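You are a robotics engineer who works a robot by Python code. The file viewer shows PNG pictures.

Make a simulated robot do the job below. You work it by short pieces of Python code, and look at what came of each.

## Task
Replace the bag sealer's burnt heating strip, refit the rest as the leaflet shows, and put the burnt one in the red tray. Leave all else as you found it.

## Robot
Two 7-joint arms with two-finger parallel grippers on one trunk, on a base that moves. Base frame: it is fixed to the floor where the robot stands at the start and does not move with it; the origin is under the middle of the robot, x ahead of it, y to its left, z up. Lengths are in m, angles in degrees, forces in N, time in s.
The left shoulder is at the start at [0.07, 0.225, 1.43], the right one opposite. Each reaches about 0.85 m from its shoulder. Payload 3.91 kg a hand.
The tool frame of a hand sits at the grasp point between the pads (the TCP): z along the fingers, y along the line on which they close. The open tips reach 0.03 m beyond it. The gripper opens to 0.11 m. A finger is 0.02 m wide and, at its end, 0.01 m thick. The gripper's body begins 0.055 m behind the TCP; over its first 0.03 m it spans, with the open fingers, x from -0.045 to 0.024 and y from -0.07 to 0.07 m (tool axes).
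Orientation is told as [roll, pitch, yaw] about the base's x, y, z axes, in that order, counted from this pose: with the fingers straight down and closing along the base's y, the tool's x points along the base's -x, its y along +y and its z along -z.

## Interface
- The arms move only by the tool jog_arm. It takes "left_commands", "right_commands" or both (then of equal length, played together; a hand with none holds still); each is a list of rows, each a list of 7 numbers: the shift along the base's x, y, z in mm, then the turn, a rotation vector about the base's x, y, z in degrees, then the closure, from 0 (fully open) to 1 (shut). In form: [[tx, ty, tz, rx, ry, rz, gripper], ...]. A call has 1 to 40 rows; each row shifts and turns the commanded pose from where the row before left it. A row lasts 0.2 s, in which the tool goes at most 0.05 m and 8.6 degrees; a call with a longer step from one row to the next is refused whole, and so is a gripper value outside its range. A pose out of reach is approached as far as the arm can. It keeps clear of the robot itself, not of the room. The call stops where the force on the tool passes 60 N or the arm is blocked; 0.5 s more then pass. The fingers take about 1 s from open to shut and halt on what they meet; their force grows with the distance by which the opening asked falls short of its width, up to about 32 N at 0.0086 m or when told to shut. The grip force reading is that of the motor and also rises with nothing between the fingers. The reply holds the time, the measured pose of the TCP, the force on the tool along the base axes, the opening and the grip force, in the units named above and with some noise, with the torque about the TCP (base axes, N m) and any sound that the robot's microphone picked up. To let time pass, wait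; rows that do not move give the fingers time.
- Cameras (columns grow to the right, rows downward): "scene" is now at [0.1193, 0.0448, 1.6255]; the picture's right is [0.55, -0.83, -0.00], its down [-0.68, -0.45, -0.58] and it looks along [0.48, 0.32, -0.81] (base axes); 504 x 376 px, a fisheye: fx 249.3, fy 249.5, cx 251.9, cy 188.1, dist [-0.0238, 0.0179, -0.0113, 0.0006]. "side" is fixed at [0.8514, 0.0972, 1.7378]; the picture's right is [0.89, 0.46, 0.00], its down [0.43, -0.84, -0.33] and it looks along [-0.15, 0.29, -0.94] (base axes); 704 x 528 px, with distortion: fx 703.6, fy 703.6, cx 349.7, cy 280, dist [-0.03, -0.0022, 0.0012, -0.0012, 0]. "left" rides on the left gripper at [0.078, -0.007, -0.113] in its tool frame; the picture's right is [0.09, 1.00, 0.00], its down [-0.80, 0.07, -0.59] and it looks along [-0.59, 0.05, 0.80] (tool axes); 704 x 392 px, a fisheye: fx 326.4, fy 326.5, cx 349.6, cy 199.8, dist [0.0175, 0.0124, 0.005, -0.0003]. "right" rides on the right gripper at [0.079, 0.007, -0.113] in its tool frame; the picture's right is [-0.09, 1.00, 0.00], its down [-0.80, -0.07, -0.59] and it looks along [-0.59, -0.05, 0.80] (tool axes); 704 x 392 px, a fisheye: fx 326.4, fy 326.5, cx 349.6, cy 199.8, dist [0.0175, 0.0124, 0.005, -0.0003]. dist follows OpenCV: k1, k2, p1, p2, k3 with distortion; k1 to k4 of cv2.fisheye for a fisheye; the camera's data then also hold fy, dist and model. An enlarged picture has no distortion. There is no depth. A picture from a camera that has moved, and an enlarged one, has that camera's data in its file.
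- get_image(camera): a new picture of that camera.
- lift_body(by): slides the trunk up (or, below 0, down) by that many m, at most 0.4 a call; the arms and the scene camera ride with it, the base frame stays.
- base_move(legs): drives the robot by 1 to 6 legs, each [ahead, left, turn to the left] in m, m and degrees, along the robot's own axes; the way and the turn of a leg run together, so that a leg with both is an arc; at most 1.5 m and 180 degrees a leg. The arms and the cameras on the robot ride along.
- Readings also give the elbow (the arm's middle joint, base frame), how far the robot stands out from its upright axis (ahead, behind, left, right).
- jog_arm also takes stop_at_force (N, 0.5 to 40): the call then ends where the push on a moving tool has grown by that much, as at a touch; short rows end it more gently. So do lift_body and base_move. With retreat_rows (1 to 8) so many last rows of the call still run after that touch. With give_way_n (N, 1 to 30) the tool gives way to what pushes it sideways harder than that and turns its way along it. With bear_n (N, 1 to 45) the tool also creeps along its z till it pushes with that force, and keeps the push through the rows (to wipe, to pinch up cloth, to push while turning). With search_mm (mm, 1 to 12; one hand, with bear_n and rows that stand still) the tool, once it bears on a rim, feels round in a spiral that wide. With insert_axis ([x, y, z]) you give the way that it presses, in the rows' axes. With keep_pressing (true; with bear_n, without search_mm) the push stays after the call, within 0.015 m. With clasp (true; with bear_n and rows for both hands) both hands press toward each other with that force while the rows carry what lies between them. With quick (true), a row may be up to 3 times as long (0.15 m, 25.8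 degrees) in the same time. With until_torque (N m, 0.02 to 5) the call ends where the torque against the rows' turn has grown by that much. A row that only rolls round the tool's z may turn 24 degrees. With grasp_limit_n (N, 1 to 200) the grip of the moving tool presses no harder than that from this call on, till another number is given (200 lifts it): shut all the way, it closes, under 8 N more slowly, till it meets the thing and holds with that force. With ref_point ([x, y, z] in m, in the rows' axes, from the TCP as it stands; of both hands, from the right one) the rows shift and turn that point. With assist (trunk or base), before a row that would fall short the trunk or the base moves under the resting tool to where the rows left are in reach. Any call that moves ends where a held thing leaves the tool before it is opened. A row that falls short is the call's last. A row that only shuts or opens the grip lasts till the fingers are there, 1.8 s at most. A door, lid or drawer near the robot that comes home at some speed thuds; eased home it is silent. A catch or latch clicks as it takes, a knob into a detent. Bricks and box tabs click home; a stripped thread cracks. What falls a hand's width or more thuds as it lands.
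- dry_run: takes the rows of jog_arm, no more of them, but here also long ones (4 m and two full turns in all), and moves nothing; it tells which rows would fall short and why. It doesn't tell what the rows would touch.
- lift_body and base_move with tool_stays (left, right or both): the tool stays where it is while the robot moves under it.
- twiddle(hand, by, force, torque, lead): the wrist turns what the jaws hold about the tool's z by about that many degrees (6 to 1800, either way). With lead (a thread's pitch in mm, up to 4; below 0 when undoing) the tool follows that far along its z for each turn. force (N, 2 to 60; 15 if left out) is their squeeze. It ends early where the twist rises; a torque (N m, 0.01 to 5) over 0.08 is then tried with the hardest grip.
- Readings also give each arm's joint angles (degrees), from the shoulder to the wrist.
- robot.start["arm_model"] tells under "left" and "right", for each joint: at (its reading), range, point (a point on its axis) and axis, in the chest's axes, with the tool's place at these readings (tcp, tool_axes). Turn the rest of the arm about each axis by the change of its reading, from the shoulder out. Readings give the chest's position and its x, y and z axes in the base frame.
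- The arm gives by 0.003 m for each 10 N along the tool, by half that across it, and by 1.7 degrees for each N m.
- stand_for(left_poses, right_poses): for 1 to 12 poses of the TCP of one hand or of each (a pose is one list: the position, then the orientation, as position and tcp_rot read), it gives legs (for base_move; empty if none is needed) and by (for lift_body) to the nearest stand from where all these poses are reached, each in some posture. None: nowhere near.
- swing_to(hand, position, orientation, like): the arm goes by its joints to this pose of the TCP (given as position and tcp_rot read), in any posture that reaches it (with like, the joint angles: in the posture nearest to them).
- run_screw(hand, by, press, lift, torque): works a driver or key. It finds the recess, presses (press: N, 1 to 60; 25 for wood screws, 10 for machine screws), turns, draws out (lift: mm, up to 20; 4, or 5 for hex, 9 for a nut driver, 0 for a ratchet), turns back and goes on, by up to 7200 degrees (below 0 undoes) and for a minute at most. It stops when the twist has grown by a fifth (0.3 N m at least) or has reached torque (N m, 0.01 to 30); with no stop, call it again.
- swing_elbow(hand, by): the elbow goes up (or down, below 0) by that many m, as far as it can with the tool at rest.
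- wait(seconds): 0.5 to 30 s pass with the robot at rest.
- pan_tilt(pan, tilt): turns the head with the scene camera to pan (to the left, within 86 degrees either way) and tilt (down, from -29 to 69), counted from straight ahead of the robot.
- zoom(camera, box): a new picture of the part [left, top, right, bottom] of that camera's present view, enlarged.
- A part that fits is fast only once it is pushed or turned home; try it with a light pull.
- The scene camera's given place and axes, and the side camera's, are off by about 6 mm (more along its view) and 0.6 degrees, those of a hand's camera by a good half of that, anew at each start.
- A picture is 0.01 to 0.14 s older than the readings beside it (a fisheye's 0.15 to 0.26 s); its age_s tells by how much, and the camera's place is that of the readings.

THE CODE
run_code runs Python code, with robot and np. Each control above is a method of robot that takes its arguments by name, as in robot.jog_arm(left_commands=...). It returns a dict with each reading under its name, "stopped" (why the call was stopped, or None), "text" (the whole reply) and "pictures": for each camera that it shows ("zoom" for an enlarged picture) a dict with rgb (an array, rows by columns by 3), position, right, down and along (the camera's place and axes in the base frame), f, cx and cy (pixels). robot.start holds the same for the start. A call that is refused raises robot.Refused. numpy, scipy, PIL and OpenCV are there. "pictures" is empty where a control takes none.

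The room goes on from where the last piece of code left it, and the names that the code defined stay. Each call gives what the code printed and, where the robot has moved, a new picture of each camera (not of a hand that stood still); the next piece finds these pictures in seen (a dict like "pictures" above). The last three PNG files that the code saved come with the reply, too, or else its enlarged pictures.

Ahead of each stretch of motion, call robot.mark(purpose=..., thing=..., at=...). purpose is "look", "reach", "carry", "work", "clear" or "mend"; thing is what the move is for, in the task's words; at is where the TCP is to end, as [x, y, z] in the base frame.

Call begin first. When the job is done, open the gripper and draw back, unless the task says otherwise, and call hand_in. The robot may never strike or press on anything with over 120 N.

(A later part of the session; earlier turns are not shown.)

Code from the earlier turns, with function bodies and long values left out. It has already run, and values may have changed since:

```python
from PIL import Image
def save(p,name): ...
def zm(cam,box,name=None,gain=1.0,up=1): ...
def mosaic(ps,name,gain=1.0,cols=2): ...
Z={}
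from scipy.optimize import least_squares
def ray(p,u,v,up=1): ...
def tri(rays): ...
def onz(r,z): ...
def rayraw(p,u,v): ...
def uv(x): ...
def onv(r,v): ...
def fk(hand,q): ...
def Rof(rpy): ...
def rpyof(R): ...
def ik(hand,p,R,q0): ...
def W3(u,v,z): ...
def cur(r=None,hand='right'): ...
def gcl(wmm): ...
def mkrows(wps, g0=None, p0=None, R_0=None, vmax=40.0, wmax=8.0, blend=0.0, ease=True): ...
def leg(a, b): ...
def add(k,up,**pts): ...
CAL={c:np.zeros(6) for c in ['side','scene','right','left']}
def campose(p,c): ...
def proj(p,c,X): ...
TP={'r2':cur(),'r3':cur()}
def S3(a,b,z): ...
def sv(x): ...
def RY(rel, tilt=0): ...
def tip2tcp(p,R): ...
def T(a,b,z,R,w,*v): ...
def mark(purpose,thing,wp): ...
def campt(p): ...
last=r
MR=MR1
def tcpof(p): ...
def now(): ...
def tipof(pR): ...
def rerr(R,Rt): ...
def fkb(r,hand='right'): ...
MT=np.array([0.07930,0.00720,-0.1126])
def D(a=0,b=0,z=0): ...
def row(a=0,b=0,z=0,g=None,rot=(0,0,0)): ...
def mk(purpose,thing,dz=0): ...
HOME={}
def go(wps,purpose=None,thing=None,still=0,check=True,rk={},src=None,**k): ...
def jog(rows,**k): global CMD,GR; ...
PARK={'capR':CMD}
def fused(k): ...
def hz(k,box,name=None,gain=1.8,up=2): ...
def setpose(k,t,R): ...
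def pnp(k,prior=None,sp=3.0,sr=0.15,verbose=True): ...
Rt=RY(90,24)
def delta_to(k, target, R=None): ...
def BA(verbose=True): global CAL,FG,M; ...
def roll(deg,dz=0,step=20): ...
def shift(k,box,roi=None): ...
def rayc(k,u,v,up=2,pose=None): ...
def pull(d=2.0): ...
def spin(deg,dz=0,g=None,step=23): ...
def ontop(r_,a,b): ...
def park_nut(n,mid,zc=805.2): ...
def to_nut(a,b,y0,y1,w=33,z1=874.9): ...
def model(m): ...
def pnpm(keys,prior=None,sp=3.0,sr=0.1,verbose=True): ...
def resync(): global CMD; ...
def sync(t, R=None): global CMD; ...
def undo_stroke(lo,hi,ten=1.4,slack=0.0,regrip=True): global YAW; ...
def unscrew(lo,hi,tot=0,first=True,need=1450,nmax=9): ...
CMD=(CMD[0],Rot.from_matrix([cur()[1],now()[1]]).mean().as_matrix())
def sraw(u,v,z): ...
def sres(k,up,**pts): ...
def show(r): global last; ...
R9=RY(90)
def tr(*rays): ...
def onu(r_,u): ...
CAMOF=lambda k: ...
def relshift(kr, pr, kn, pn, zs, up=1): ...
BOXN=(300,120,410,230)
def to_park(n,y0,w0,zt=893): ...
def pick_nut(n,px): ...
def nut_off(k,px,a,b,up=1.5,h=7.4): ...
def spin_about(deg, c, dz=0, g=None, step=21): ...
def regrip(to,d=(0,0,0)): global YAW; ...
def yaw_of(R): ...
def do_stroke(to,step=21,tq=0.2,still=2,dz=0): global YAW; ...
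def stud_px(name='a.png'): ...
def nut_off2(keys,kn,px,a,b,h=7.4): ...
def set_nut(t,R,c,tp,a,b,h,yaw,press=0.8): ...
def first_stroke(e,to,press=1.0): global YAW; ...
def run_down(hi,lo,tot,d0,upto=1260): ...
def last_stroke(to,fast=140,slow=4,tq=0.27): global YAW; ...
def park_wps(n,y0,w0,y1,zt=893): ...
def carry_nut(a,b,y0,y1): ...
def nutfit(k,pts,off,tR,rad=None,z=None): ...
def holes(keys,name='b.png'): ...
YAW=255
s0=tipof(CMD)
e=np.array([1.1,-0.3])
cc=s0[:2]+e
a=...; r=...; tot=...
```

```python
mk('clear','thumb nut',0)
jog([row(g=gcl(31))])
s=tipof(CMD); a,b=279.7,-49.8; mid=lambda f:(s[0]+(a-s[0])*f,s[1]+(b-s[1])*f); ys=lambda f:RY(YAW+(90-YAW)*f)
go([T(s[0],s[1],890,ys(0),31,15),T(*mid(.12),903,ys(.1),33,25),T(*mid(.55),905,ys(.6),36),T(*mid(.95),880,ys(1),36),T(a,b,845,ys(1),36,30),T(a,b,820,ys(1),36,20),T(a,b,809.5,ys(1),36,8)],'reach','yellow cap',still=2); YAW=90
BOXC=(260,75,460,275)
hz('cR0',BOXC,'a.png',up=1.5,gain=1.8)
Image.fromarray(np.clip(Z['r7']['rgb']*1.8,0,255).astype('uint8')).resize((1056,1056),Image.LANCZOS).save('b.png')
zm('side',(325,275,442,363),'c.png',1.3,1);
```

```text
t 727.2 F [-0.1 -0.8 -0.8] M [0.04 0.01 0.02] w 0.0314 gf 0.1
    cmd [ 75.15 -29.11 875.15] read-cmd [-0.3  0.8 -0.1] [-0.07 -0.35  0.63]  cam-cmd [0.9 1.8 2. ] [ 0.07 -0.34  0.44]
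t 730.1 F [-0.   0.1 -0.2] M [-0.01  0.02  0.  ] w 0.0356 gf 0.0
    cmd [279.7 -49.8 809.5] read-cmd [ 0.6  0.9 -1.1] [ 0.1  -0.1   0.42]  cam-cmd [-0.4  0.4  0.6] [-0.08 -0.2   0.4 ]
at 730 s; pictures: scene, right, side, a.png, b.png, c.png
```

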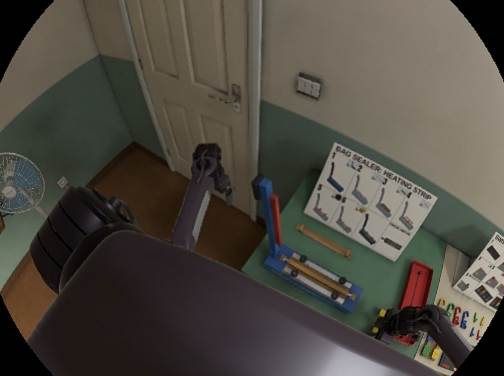

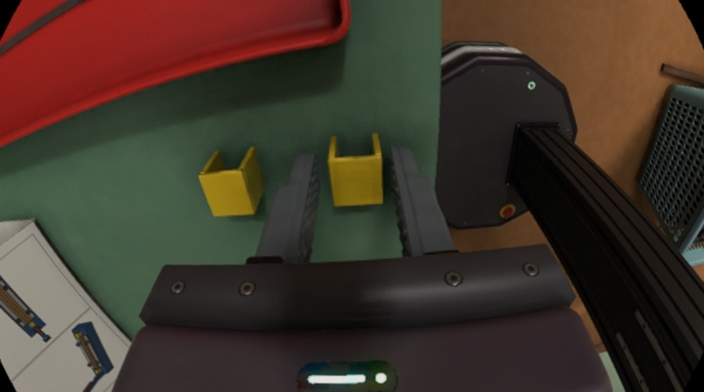

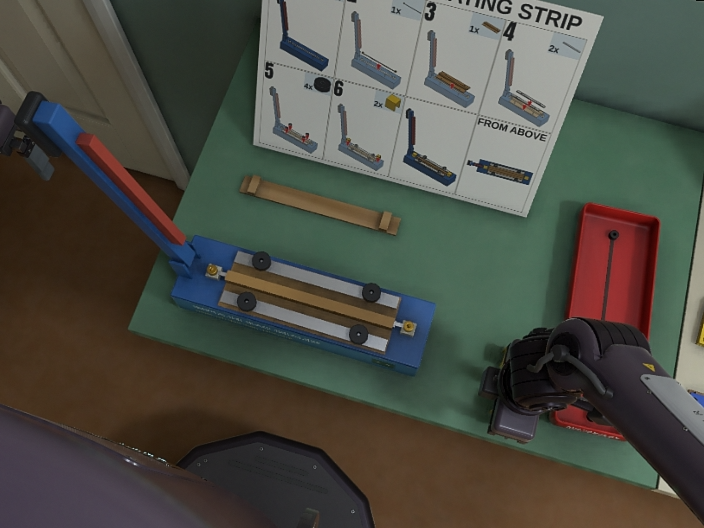

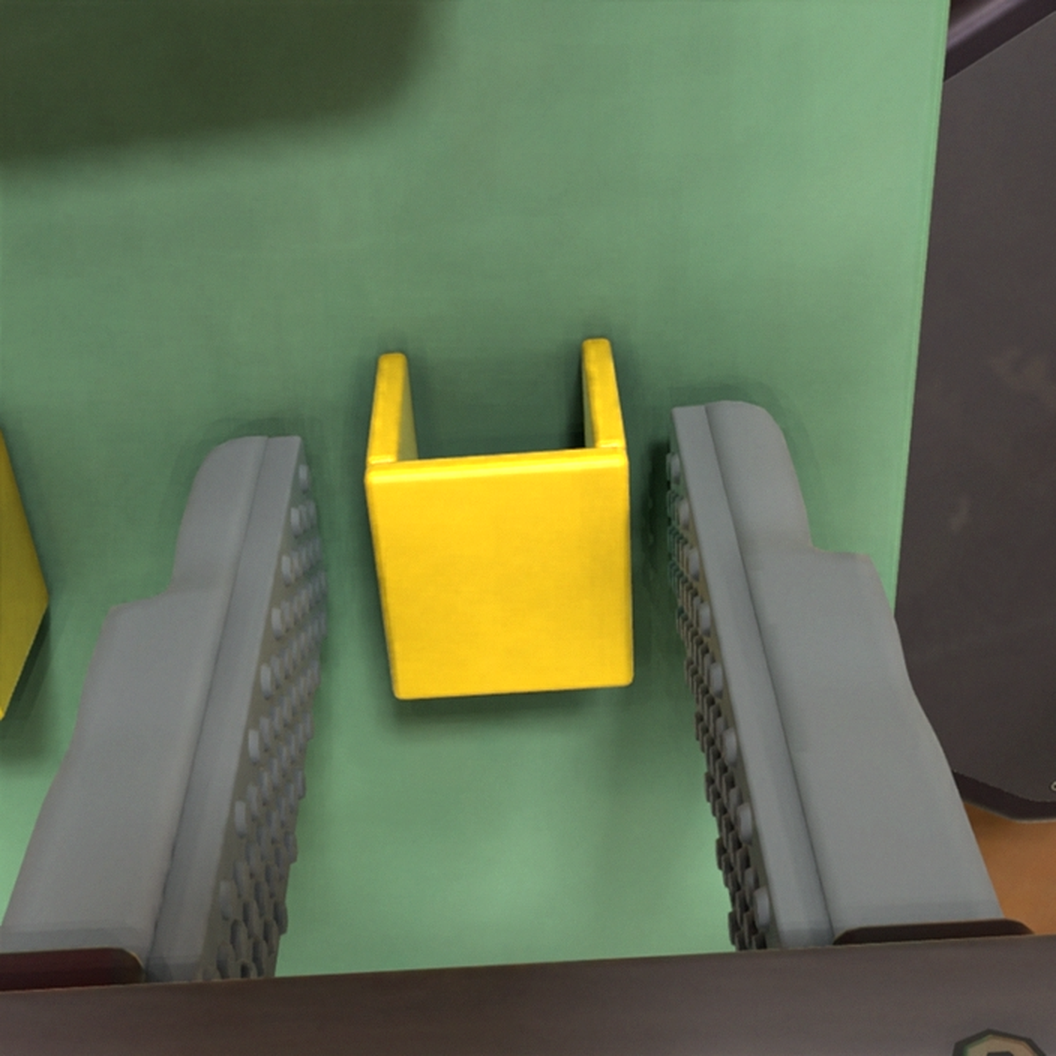

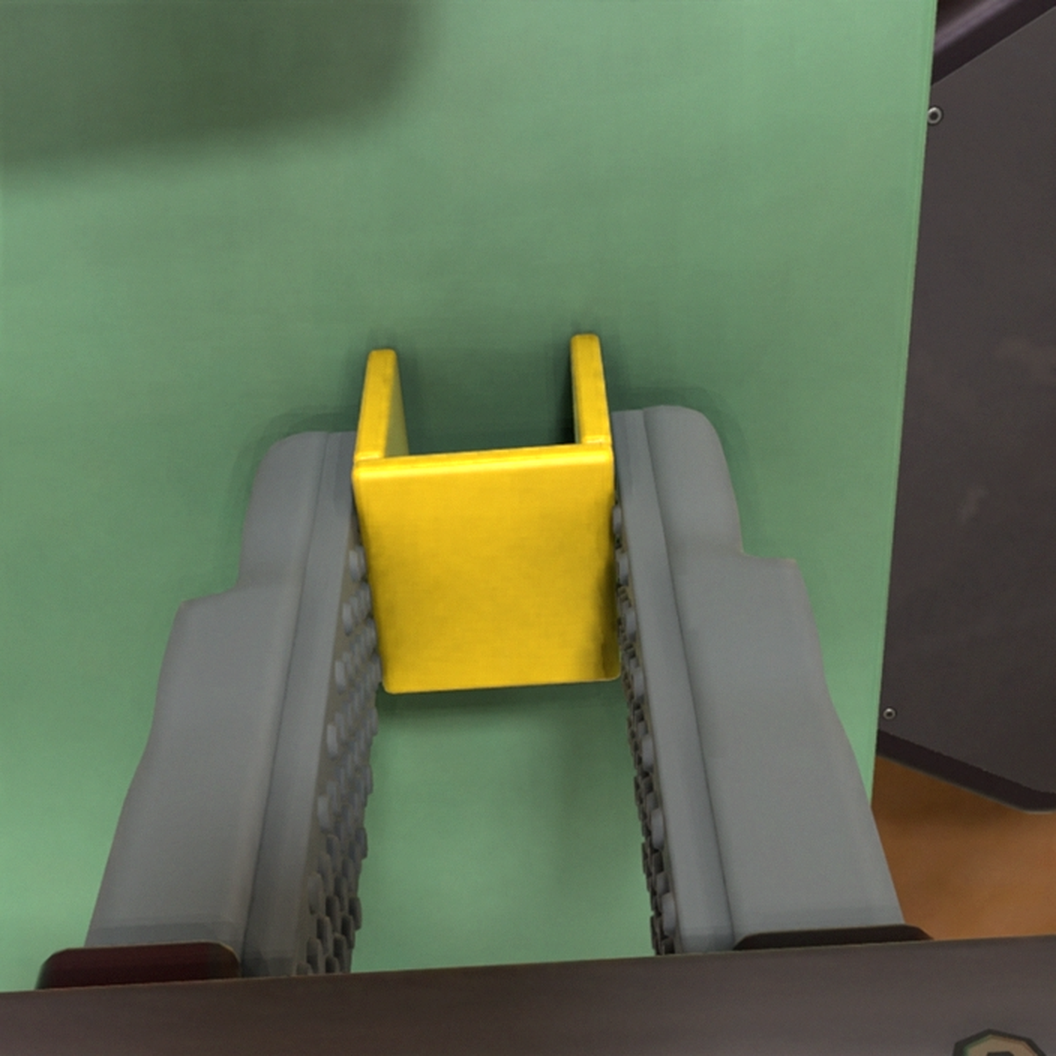

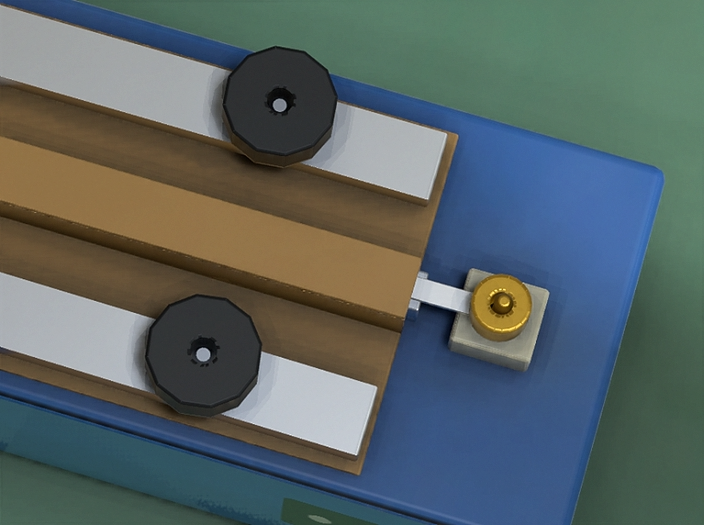

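```python
mk('reach','yellow cap',0)
jog([row(0,-1.1,0,g=gcl(30)),row(g=1.0)],grasp_limit_n=25)
assert 0.021<last['right_grip_width']<0.0255
resync()
s=tipof(CMD); a,b=132.5,0.0; mid=lambda f:(s[0]+(a-s[0])*f,s[1]+(b-s[1])*f)
go([T(s[0],s[1],835,R9,0,15),T(s[0]-4,s[1]+1,885,R9,0,30),T(*mid(.22),908,R9,0,30),T(*mid(.88),908,R9,0,35),T(a,b,900,R9,0,14),T(a,b,883,R9,0,7)],'carry','yellow cap',still=3)
hz('cR1',BOXC,'a.png',up=1.5,gain=1.8)
Image.fromarray(np.clip(Z['r6']['rgb']*1.8,0,255).astype('uint8')).resize((1056,1056),Image.LANCZOS).save('b.png')
hz('cR1n',(310,95,400,185),'c.png',up=1.5,gain=1.8);
```

```text
t 731.2 F [ 0.3 -0.6 -0.3] M [ 0.01 -0.    0.01] w 0.023 gf 24.4
    cmd [279.7 -50.9 809.5] read-cmd [-0.2  1.9 -0.6] [0.1  0.1  0.42]  cam-cmd [-2.   1.   0.7] [0.14 0.06 0.42]
    resync [278.66 -49.47 808.95]
t 734.5 F [-0.1 -0.1  0.2] M [ 0.01 -0.02 -0.02] w 0.023 gf 24.3
    cmd [132.5  -0.  883. ] read-cmd [0.3 0.1 0.5] [0.1  0.1  0.42]  cam-cmd [-0.3  0.2  0.9] [0.13 0.03 0.39]
at 735 s; pictures: scene, right, side, a.png, b.png, c.png
```

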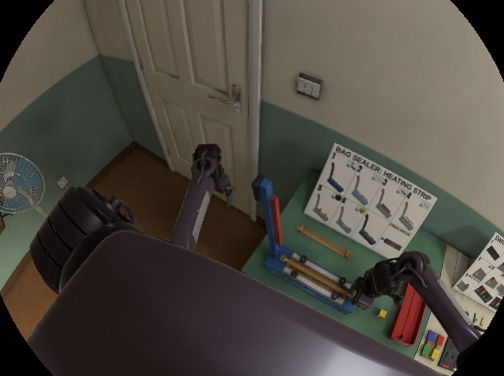

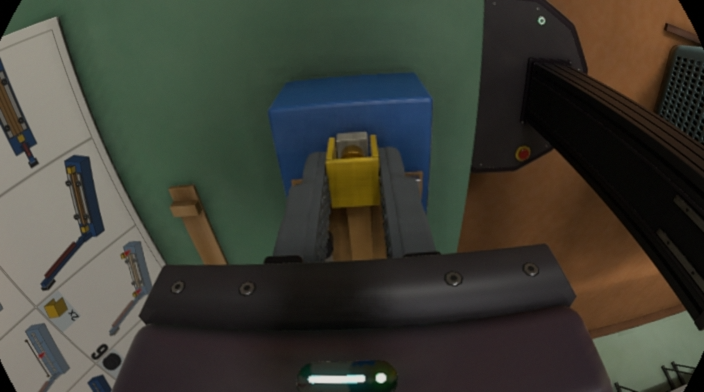

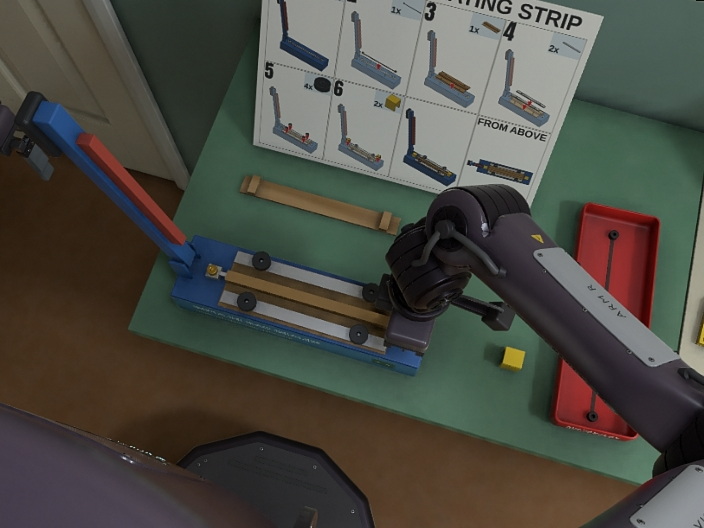

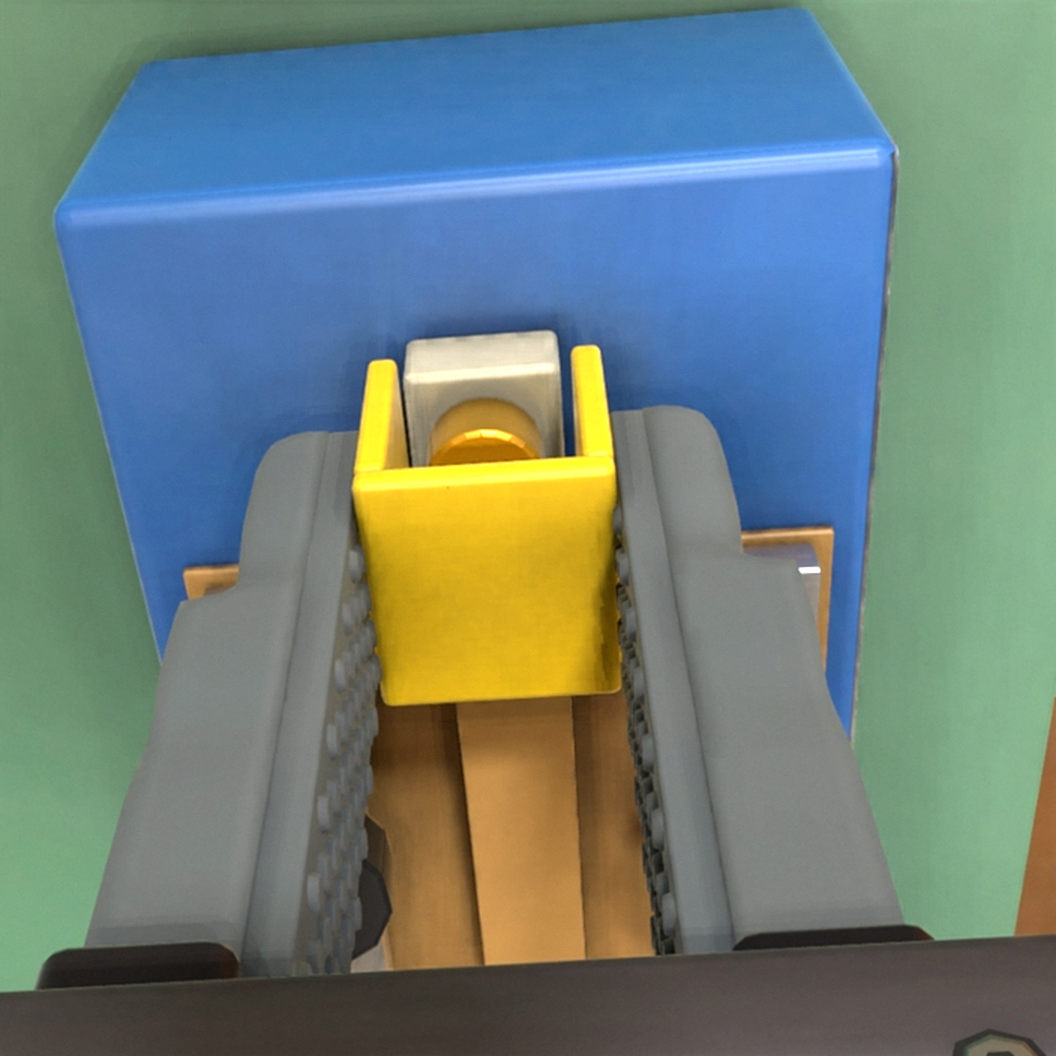

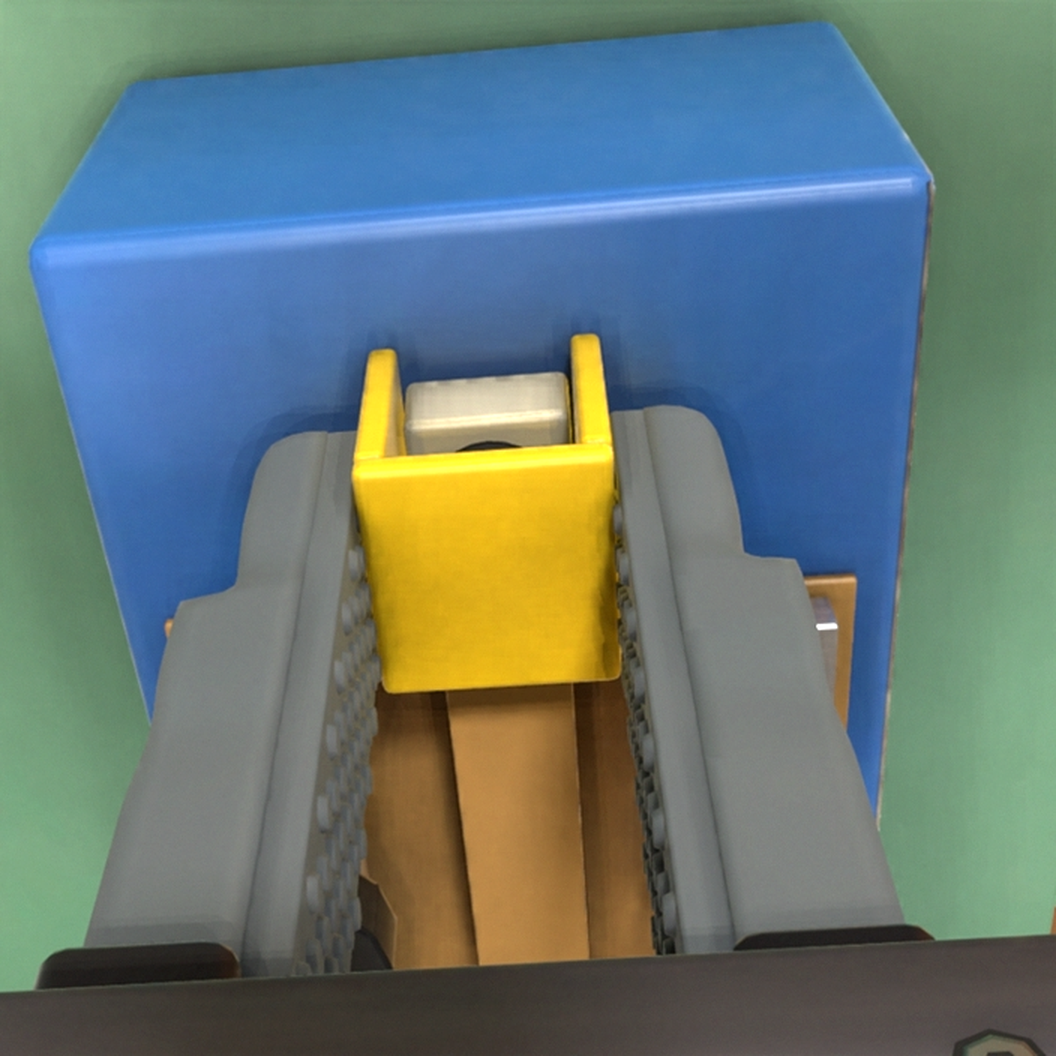

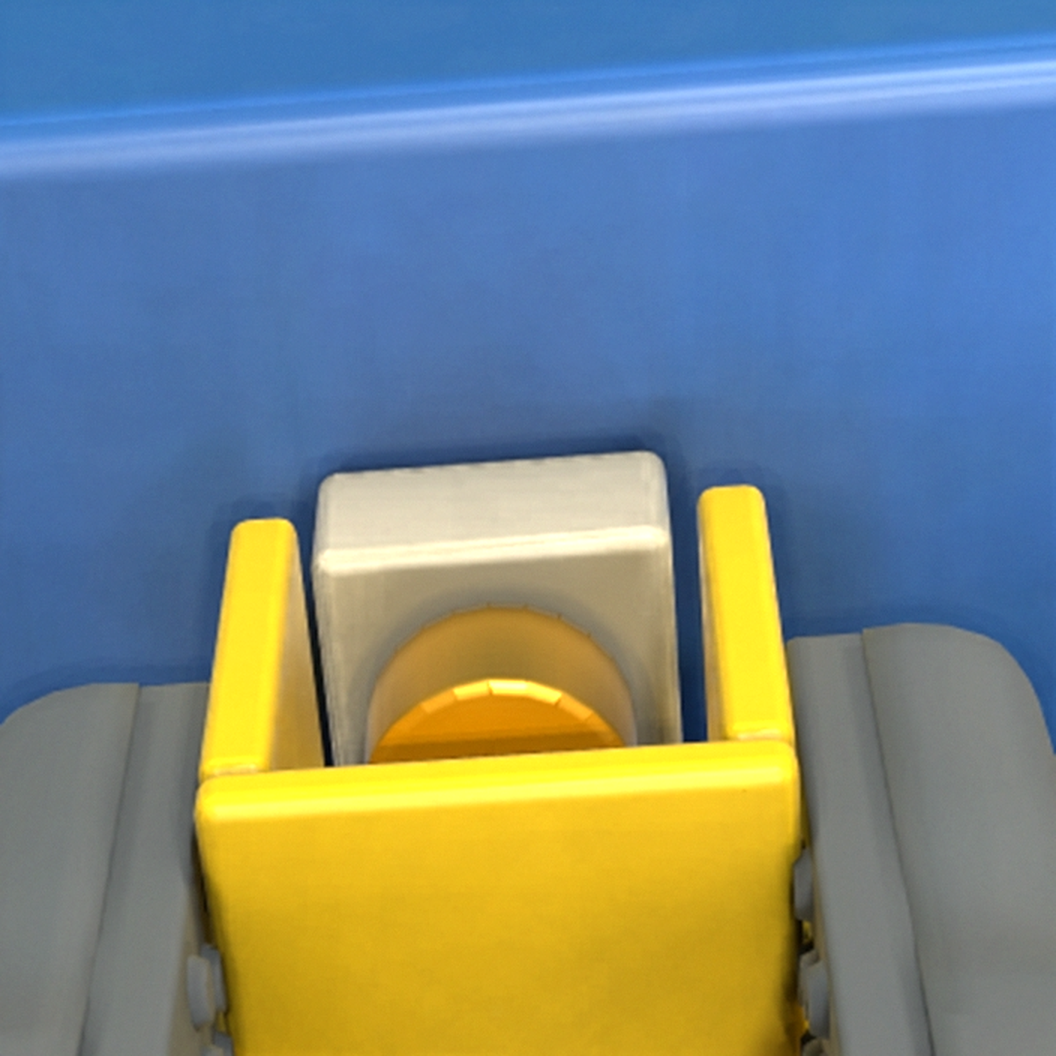

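```python
d1=relshift('r6',[(31,250),(932,181),(133,84),(832,23),(407,428),(567,416)],'cR1',[(55,213),(896,149),(146,63),(806,9),(405,378),(558,367)],[858.5,858.5,800,800,869.2,869.2],up=1.5)
pr=[(355,465),(612,446),(385,690),(620,678),(382,350),(586,336)]; pn=[(355,477),(614,459),(386,703),(621,690),(383,361),(587,346)]
def inhand(kr,pr,kn,pn,zs,up=1.5):
    # shift of the held thing in the hand (sealer axes) between two pictures
    tR=TP[kr]; X=np.array([onz(rayc(kr,a,b,up),z/1000) for (a,b),z in zip(pr,zs)])
    p=dict(Z[kn]); t,R=tR; p['position']=t+R@MT; p['right'],p['down'],p['along']=(R@MR).T
    f=lambda x:(proj(p,CAL['right'],X+D(*x)/1000)[0]-((np.array(pn)+.5)/up-.5)).ravel()
    s=least_squares(f,np.zeros(3)); print('in hand',s.x.round(2),'rms px',np.sqrt(np.mean(s.fun**2)).round(2)); return s.x
d2=inhand('r6',pr,'cR1',pn,[885.5]*4+[860]*2)
print('need',(d1-d2).round(2))
```

```text
shift [ -1.18   0.75 -13.59] rot [ 0.22  0.07 -0.35]
in hand [-0.6  -0.05  1.26] rms px 0.32
need [ -0.58   0.8  -14.85]
at 735 s; pictures: none, as the robot has not moved
```

```python
s=tipof(CMD)
robot.mark(purpose='work',thing='yellow cap',at=[round(float(x),4) for x in S3(s[0]-0.6,s[1]+0.35,s[2]-15+30)])
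r=jog([row(-0.6,0.35,-1.0),row(z=-1.5),row(z=-1.5),row(z=-2.5),row(z=-3),row(z=-2.5),row(z=-1.5),row(z=-1.2),row(z=-1),row(z=-1),row(z=-0.8)]+[row()]*3,stop_at_force=14)
hz('cR2',BOXC,'a.png',up=1.5,gain=1.8);
```

```text
t 737.5 F [1.1 1.4 7.2] M [-0.02 -0.03  0.01] w 0.023 gf 24.4
    heard: snap
    cmd [131.9    0.35 865.5 ] read-cmd [0.5 0.4 2.8] [0.2  0.   0.32]  cam-cmd [0.7 0.9 3.3] [ 0.26 -0.03  0.4 ]
at 738 s; pictures: scene, right, side, a.png
```

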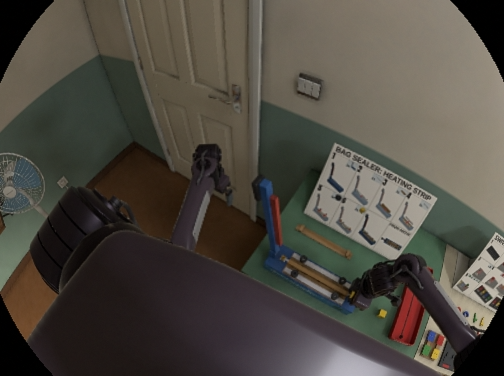

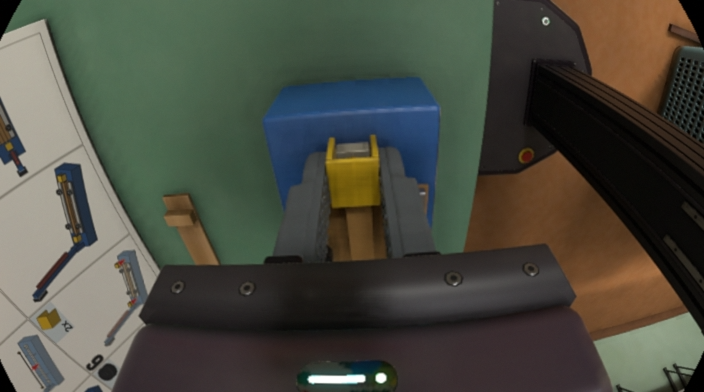

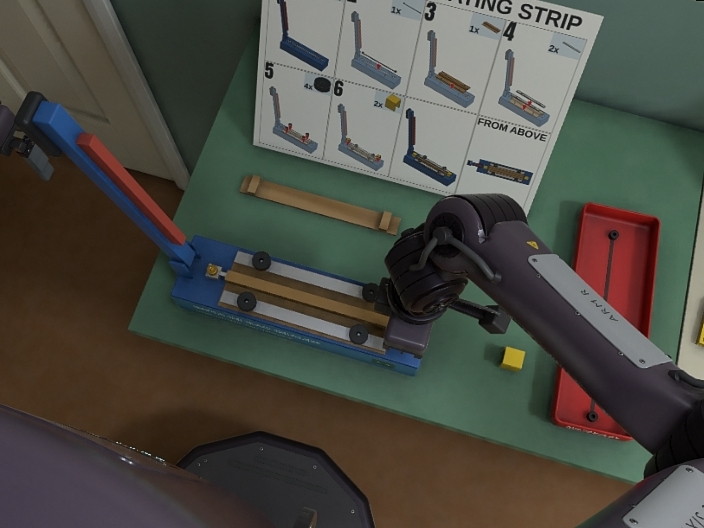

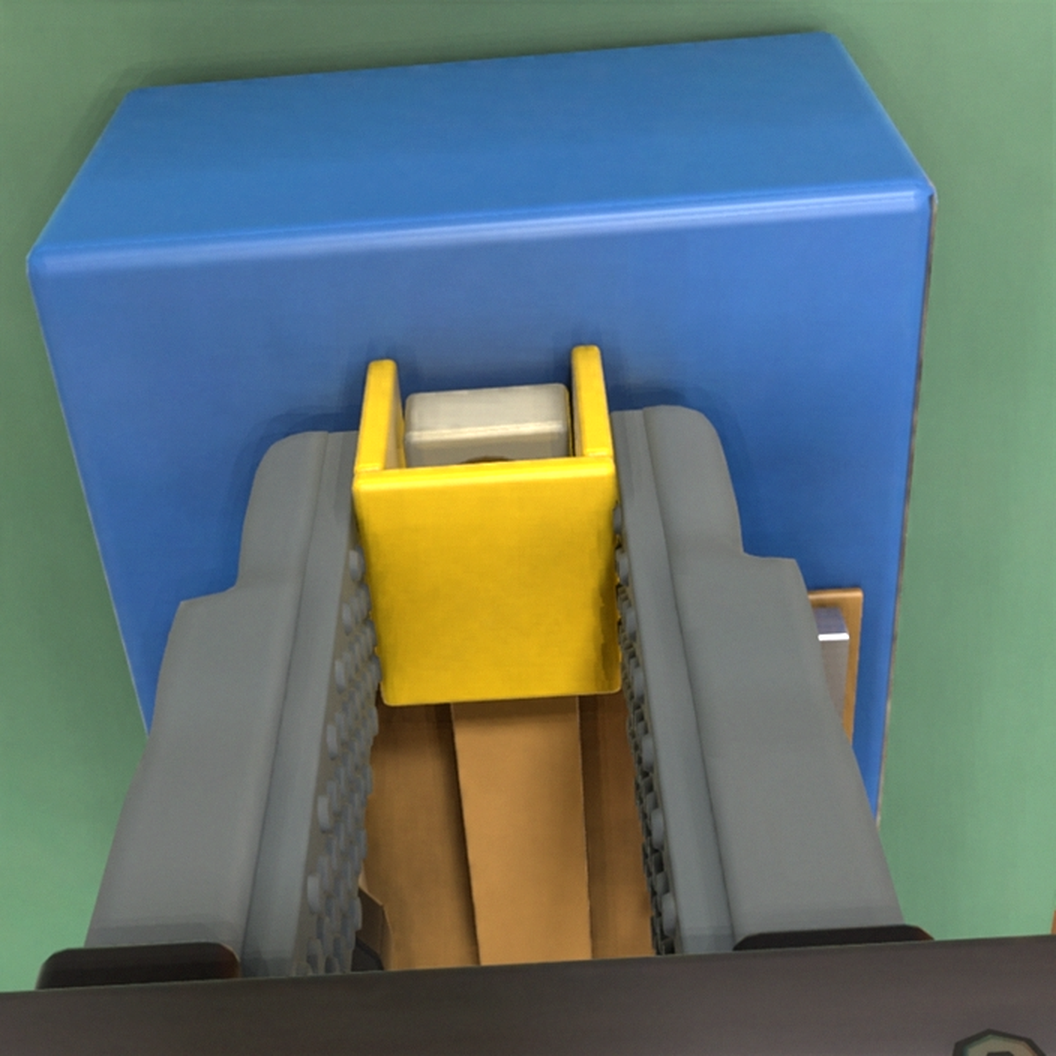

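```python
mk('work','yellow cap',2.8)
r=jog([row(z=1.5),row(z=1.3)]+[row()]*4)
hz('cR3',BOXC,'a.png',up=1.5,gain=1.8);
```

```text
t 738.8 F [-1.4  2.3 -1.2] M [0.06 0.01 0.  ] w 0.023 gf 24.0
    cmd [131.9    0.35 868.3 ] read-cmd [0.6 0.4 0. ] [0.2  0.1  0.32]  cam-cmd [0.7 0.9 0.5] [0.22 0.06 0.41]
at 739 s; pictures: scene, side, a.png
```

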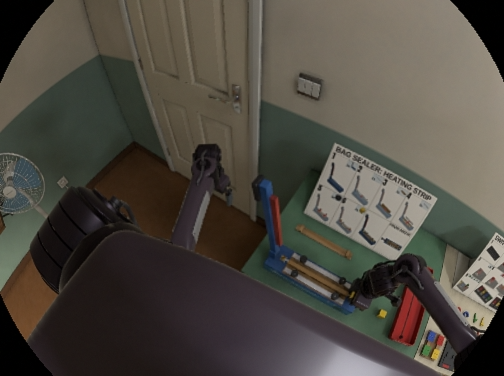

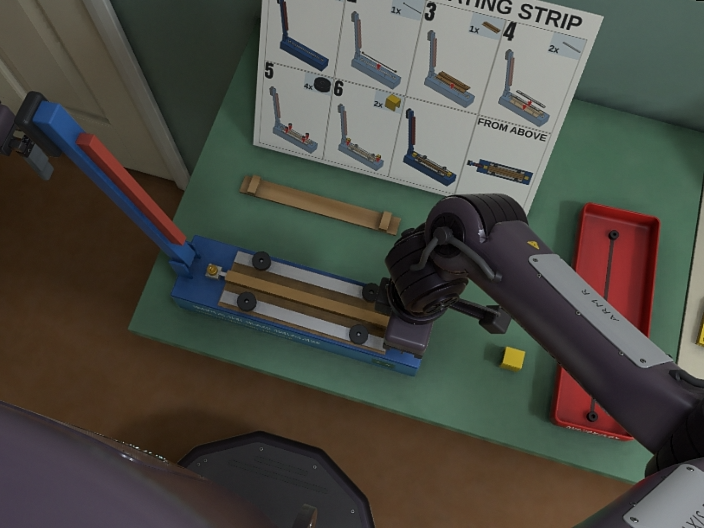

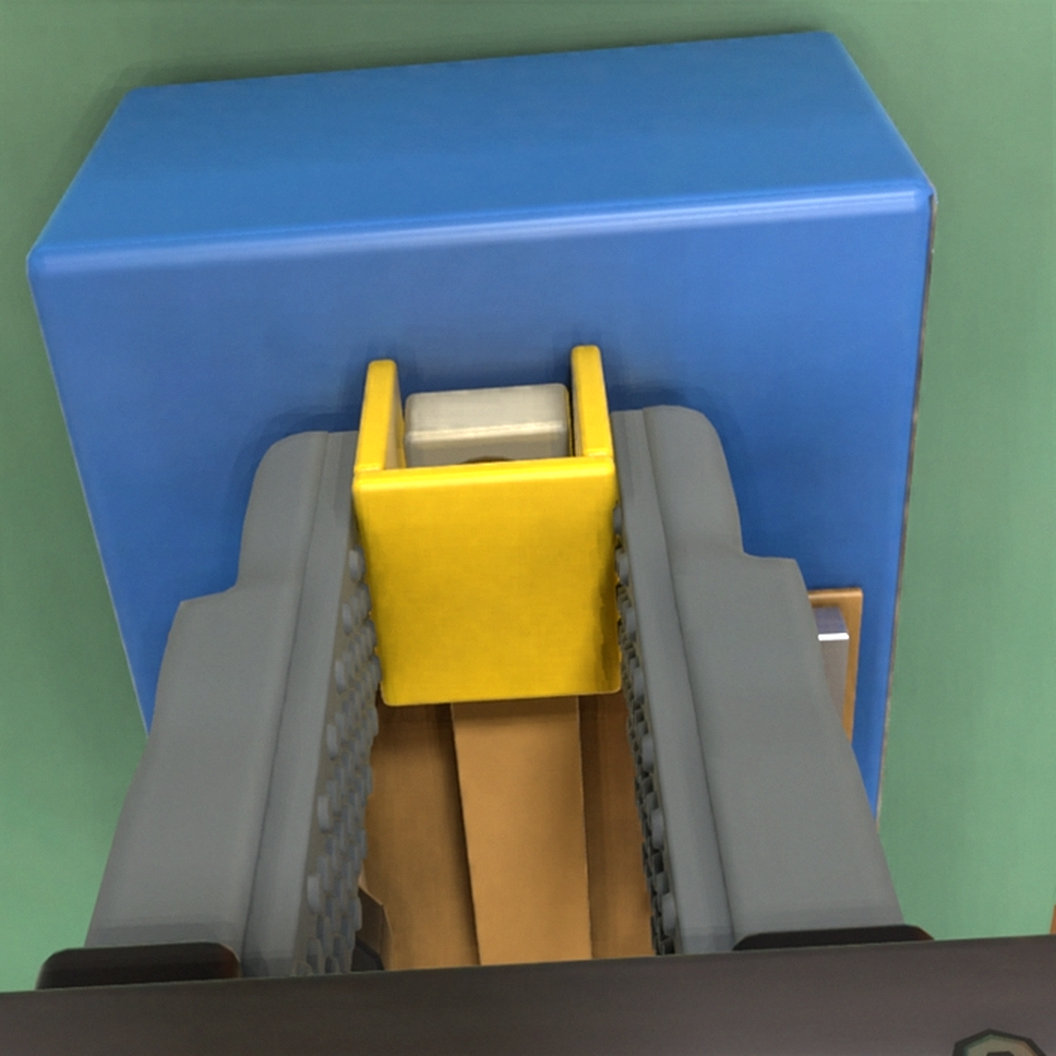

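```python
mk('clear','yellow cap',0)
jog([row(g=gcl(34))])
s=tipof(CMD); a,b=278.3,14.4; mid=lambda f:(s[0]+(a-s[0])*f,s[1]+(b-s[1])*f); ys=lambda f:RY(90,24*f)
go([T(s[0],s[1],893,ys(0),34,15),T(*mid(.15),903,ys(.1),36,22),T(*mid(.6),897,ys(.65),36,30),T(*mid(.97),868,ys(1),36,30),T(a,b,842,ys(1),36,25),T(a,b,823,ys(1),36,18),T(a,b,813.4,ys(1),36,8)],'reach','yellow cap',still=2)
hz('cL0',BOXC,'a.png',up=1.5,gain=1.8)
Image.fromarray(np.clip(Z['p_capL']['rgb']*1.8,0,255).astype('uint8')).resize((1056,1056),Image.LANCZOS).save('b.png')
p=zm('side',(325,275,442,363)); mosaic([p,Z['s2']],'c.png',1.3)
```

```text
t 740.2 F [-0.7  0.6 -0.5] M [-0.01  0.01  0.  ] w 0.0343 gf 0.1
    cmd [131.9    0.35 868.3 ] read-cmd [2.2 0.3 0.8] [0.1  0.1  0.42]  cam-cmd [1.  0.4 0.8] [0.19 0.06 0.4 ]
t 743.1 F [ 0.1  0.3 -0.2] M [-0.02  0.    0.01] w 0.0362 gf 0.1
    cmd [278.3  14.4 813.4] read-cmd [ 1.  -0.2  0.1] [ 0.28 -0.3   0.3 ]  cam-cmd [ 1.2 -0.3  2.4] [ 0.2  -0.3   0.27]
at 743 s; pictures: scene, right, side, a.png, b.png, c.png
```

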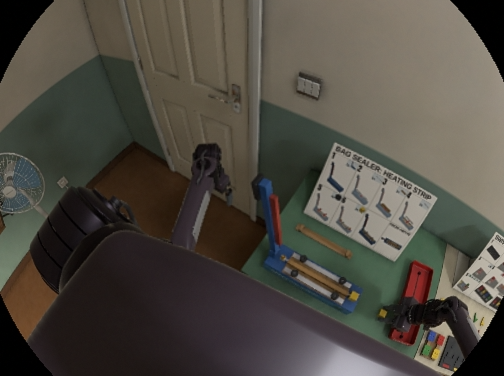

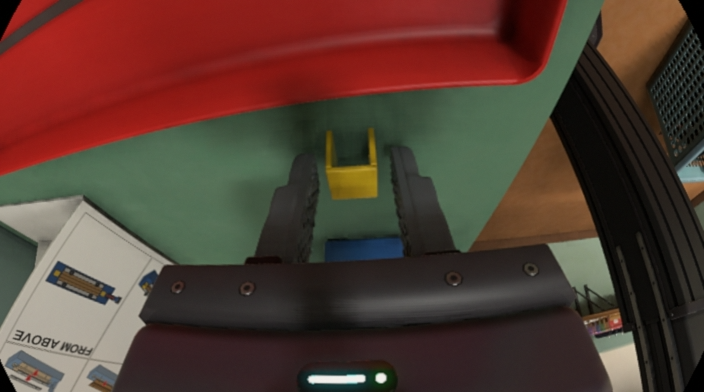

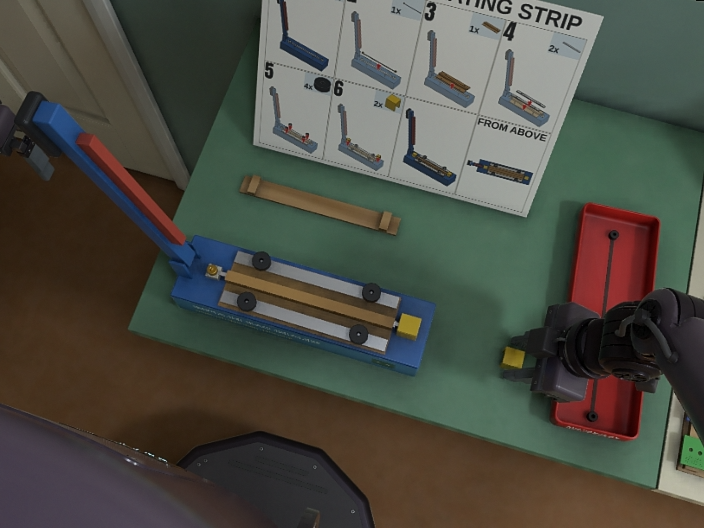

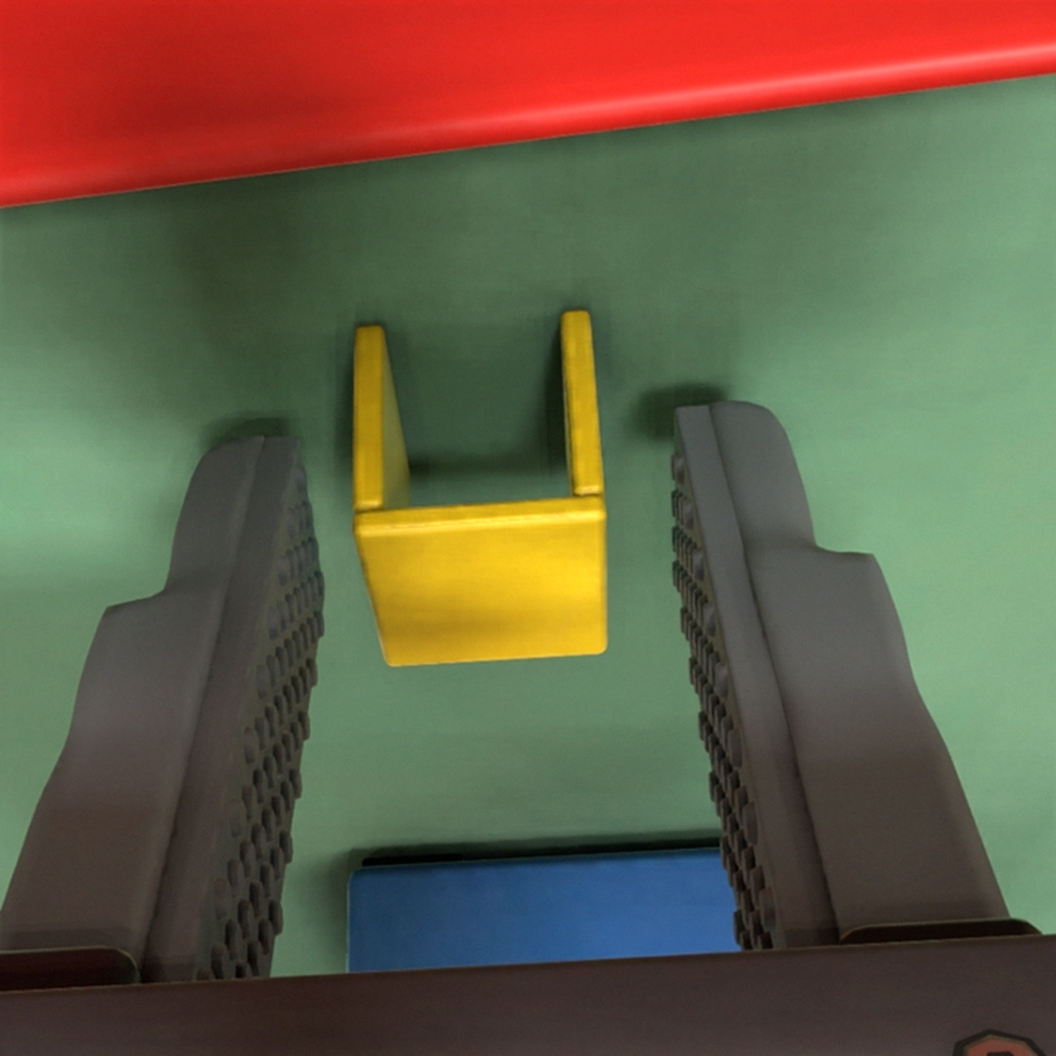

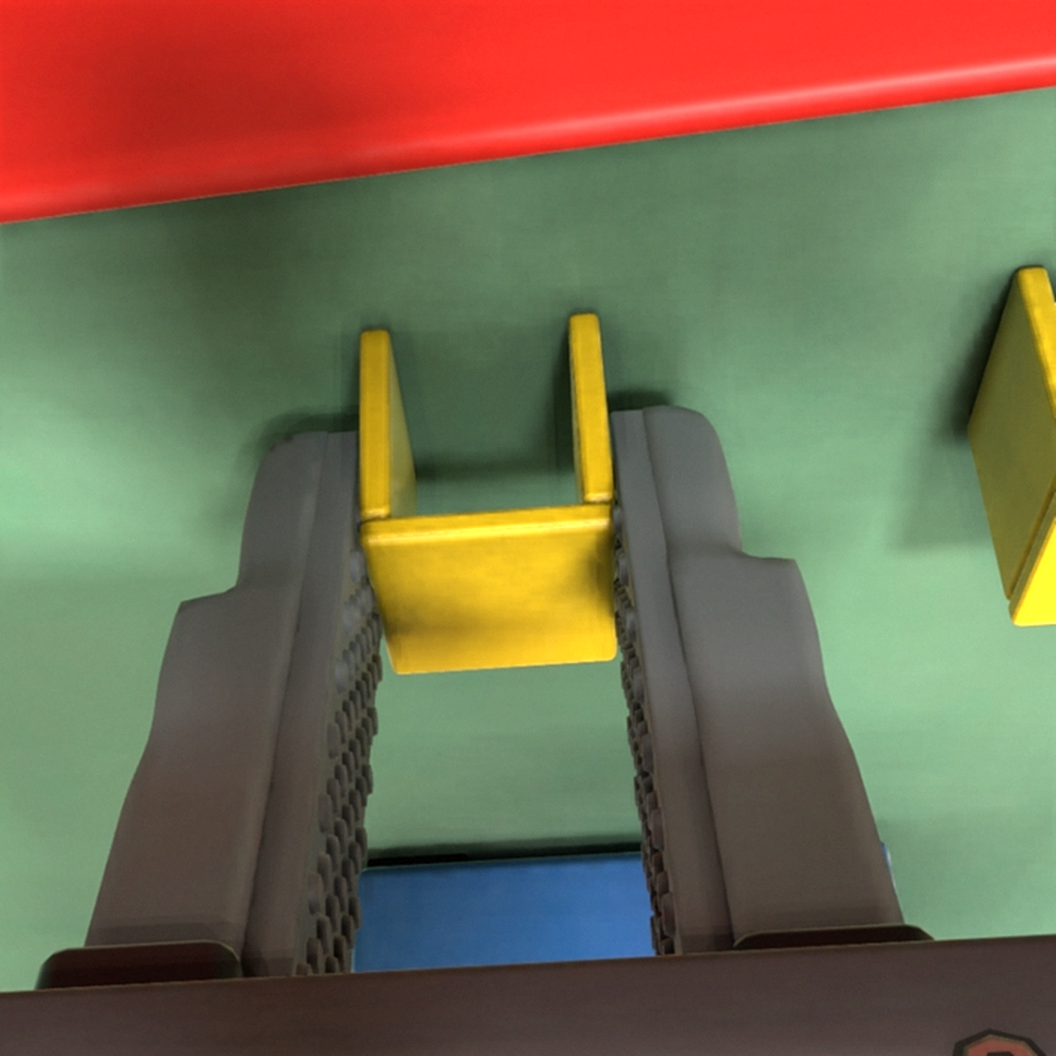

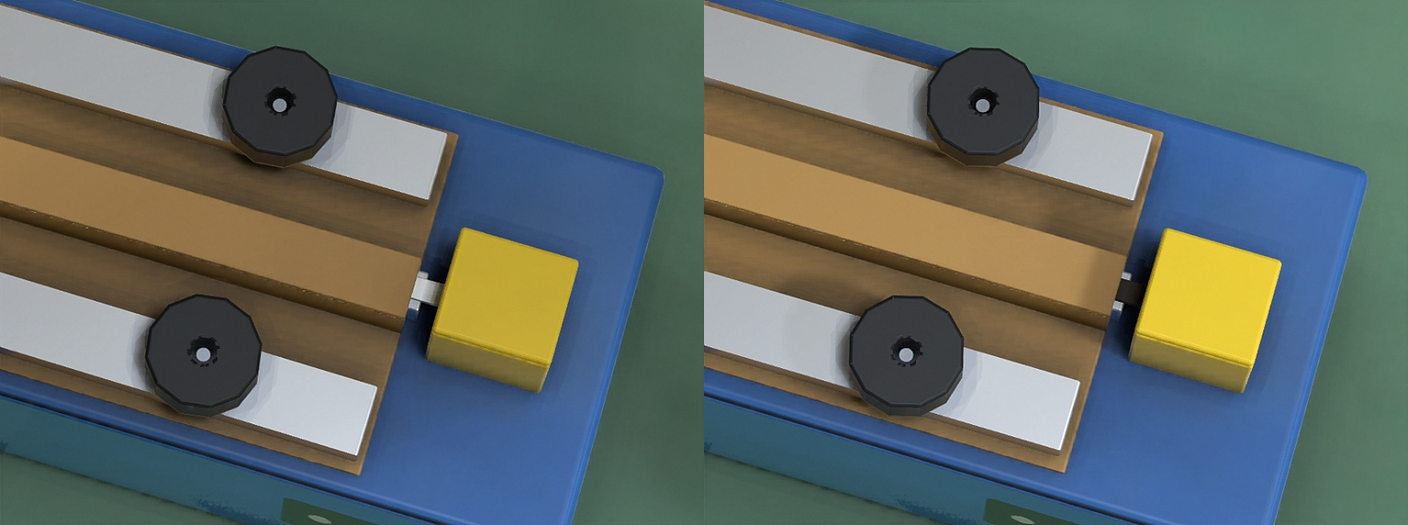

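```python
mk('reach','yellow cap',0)
jog([row(0,0.5,-0.7,g=gcl(30)),row(g=1.0)],grasp_limit_n=25)
assert 0.021<last['right_grip_width']<0.0255
resync()
s=tipof(CMD); a,b=-133.6,0.4; mid=lambda f:(s[0]+(a-s[0])*f,s[1]+(b-s[1])*f)
go([T(s[0],s[1],840,Rt,0,15),T(s[0]-6,s[1],890,Rt,0,30),T(*mid(.12),915,Rt,0,32),T(*mid(.85),913,Rt,0,42),T(*mid(.97),906,Rt,0,25),T(a,b,899,Rt,0,12),T(a,b,886,Rt,0,6)],'carry','yellow cap',still=3)
hz('cL1',BOXC,'a.png',up=1.5,gain=1.8)
Image.fromarray(np.clip(Z['r9']['rgb']*1.8,0,255).astype('uint8')).resize((1056,1056),Image.LANCZOS).save('b.png')
hz('cL1n',(310,95,400,185),'c.png',up=1.5,gain=1.8);
```

```text
t 744.3 F [0.  0.2 0.3] M [-0.01  0.    0.02] w 0.0234 gf 24.0
    cmd [278.3  14.9 812.7] read-cmd [ 0.9 -0.5  0.4] [ 0.37 -0.1   0.36]  cam-cmd [2.  0.5 2. ] [0.39 0.04 0.22]
    resync [279.75  14.76 813.31]
t 749.6 F [-0.1  0.  -0.1] M [-0.   -0.02  0.01] w 0.0234 gf 24.0
    cmd [-133.6    0.4  886. ] read-cmd [-0.3 -0.8  1. ] [ 0.37 -0.1   0.31]  cam-cmd [-1.6 -0.3  1.8] [0.55 0.07 0.22]
at 750 s; pictures: scene, right, side, a.png, b.png, c.png
```

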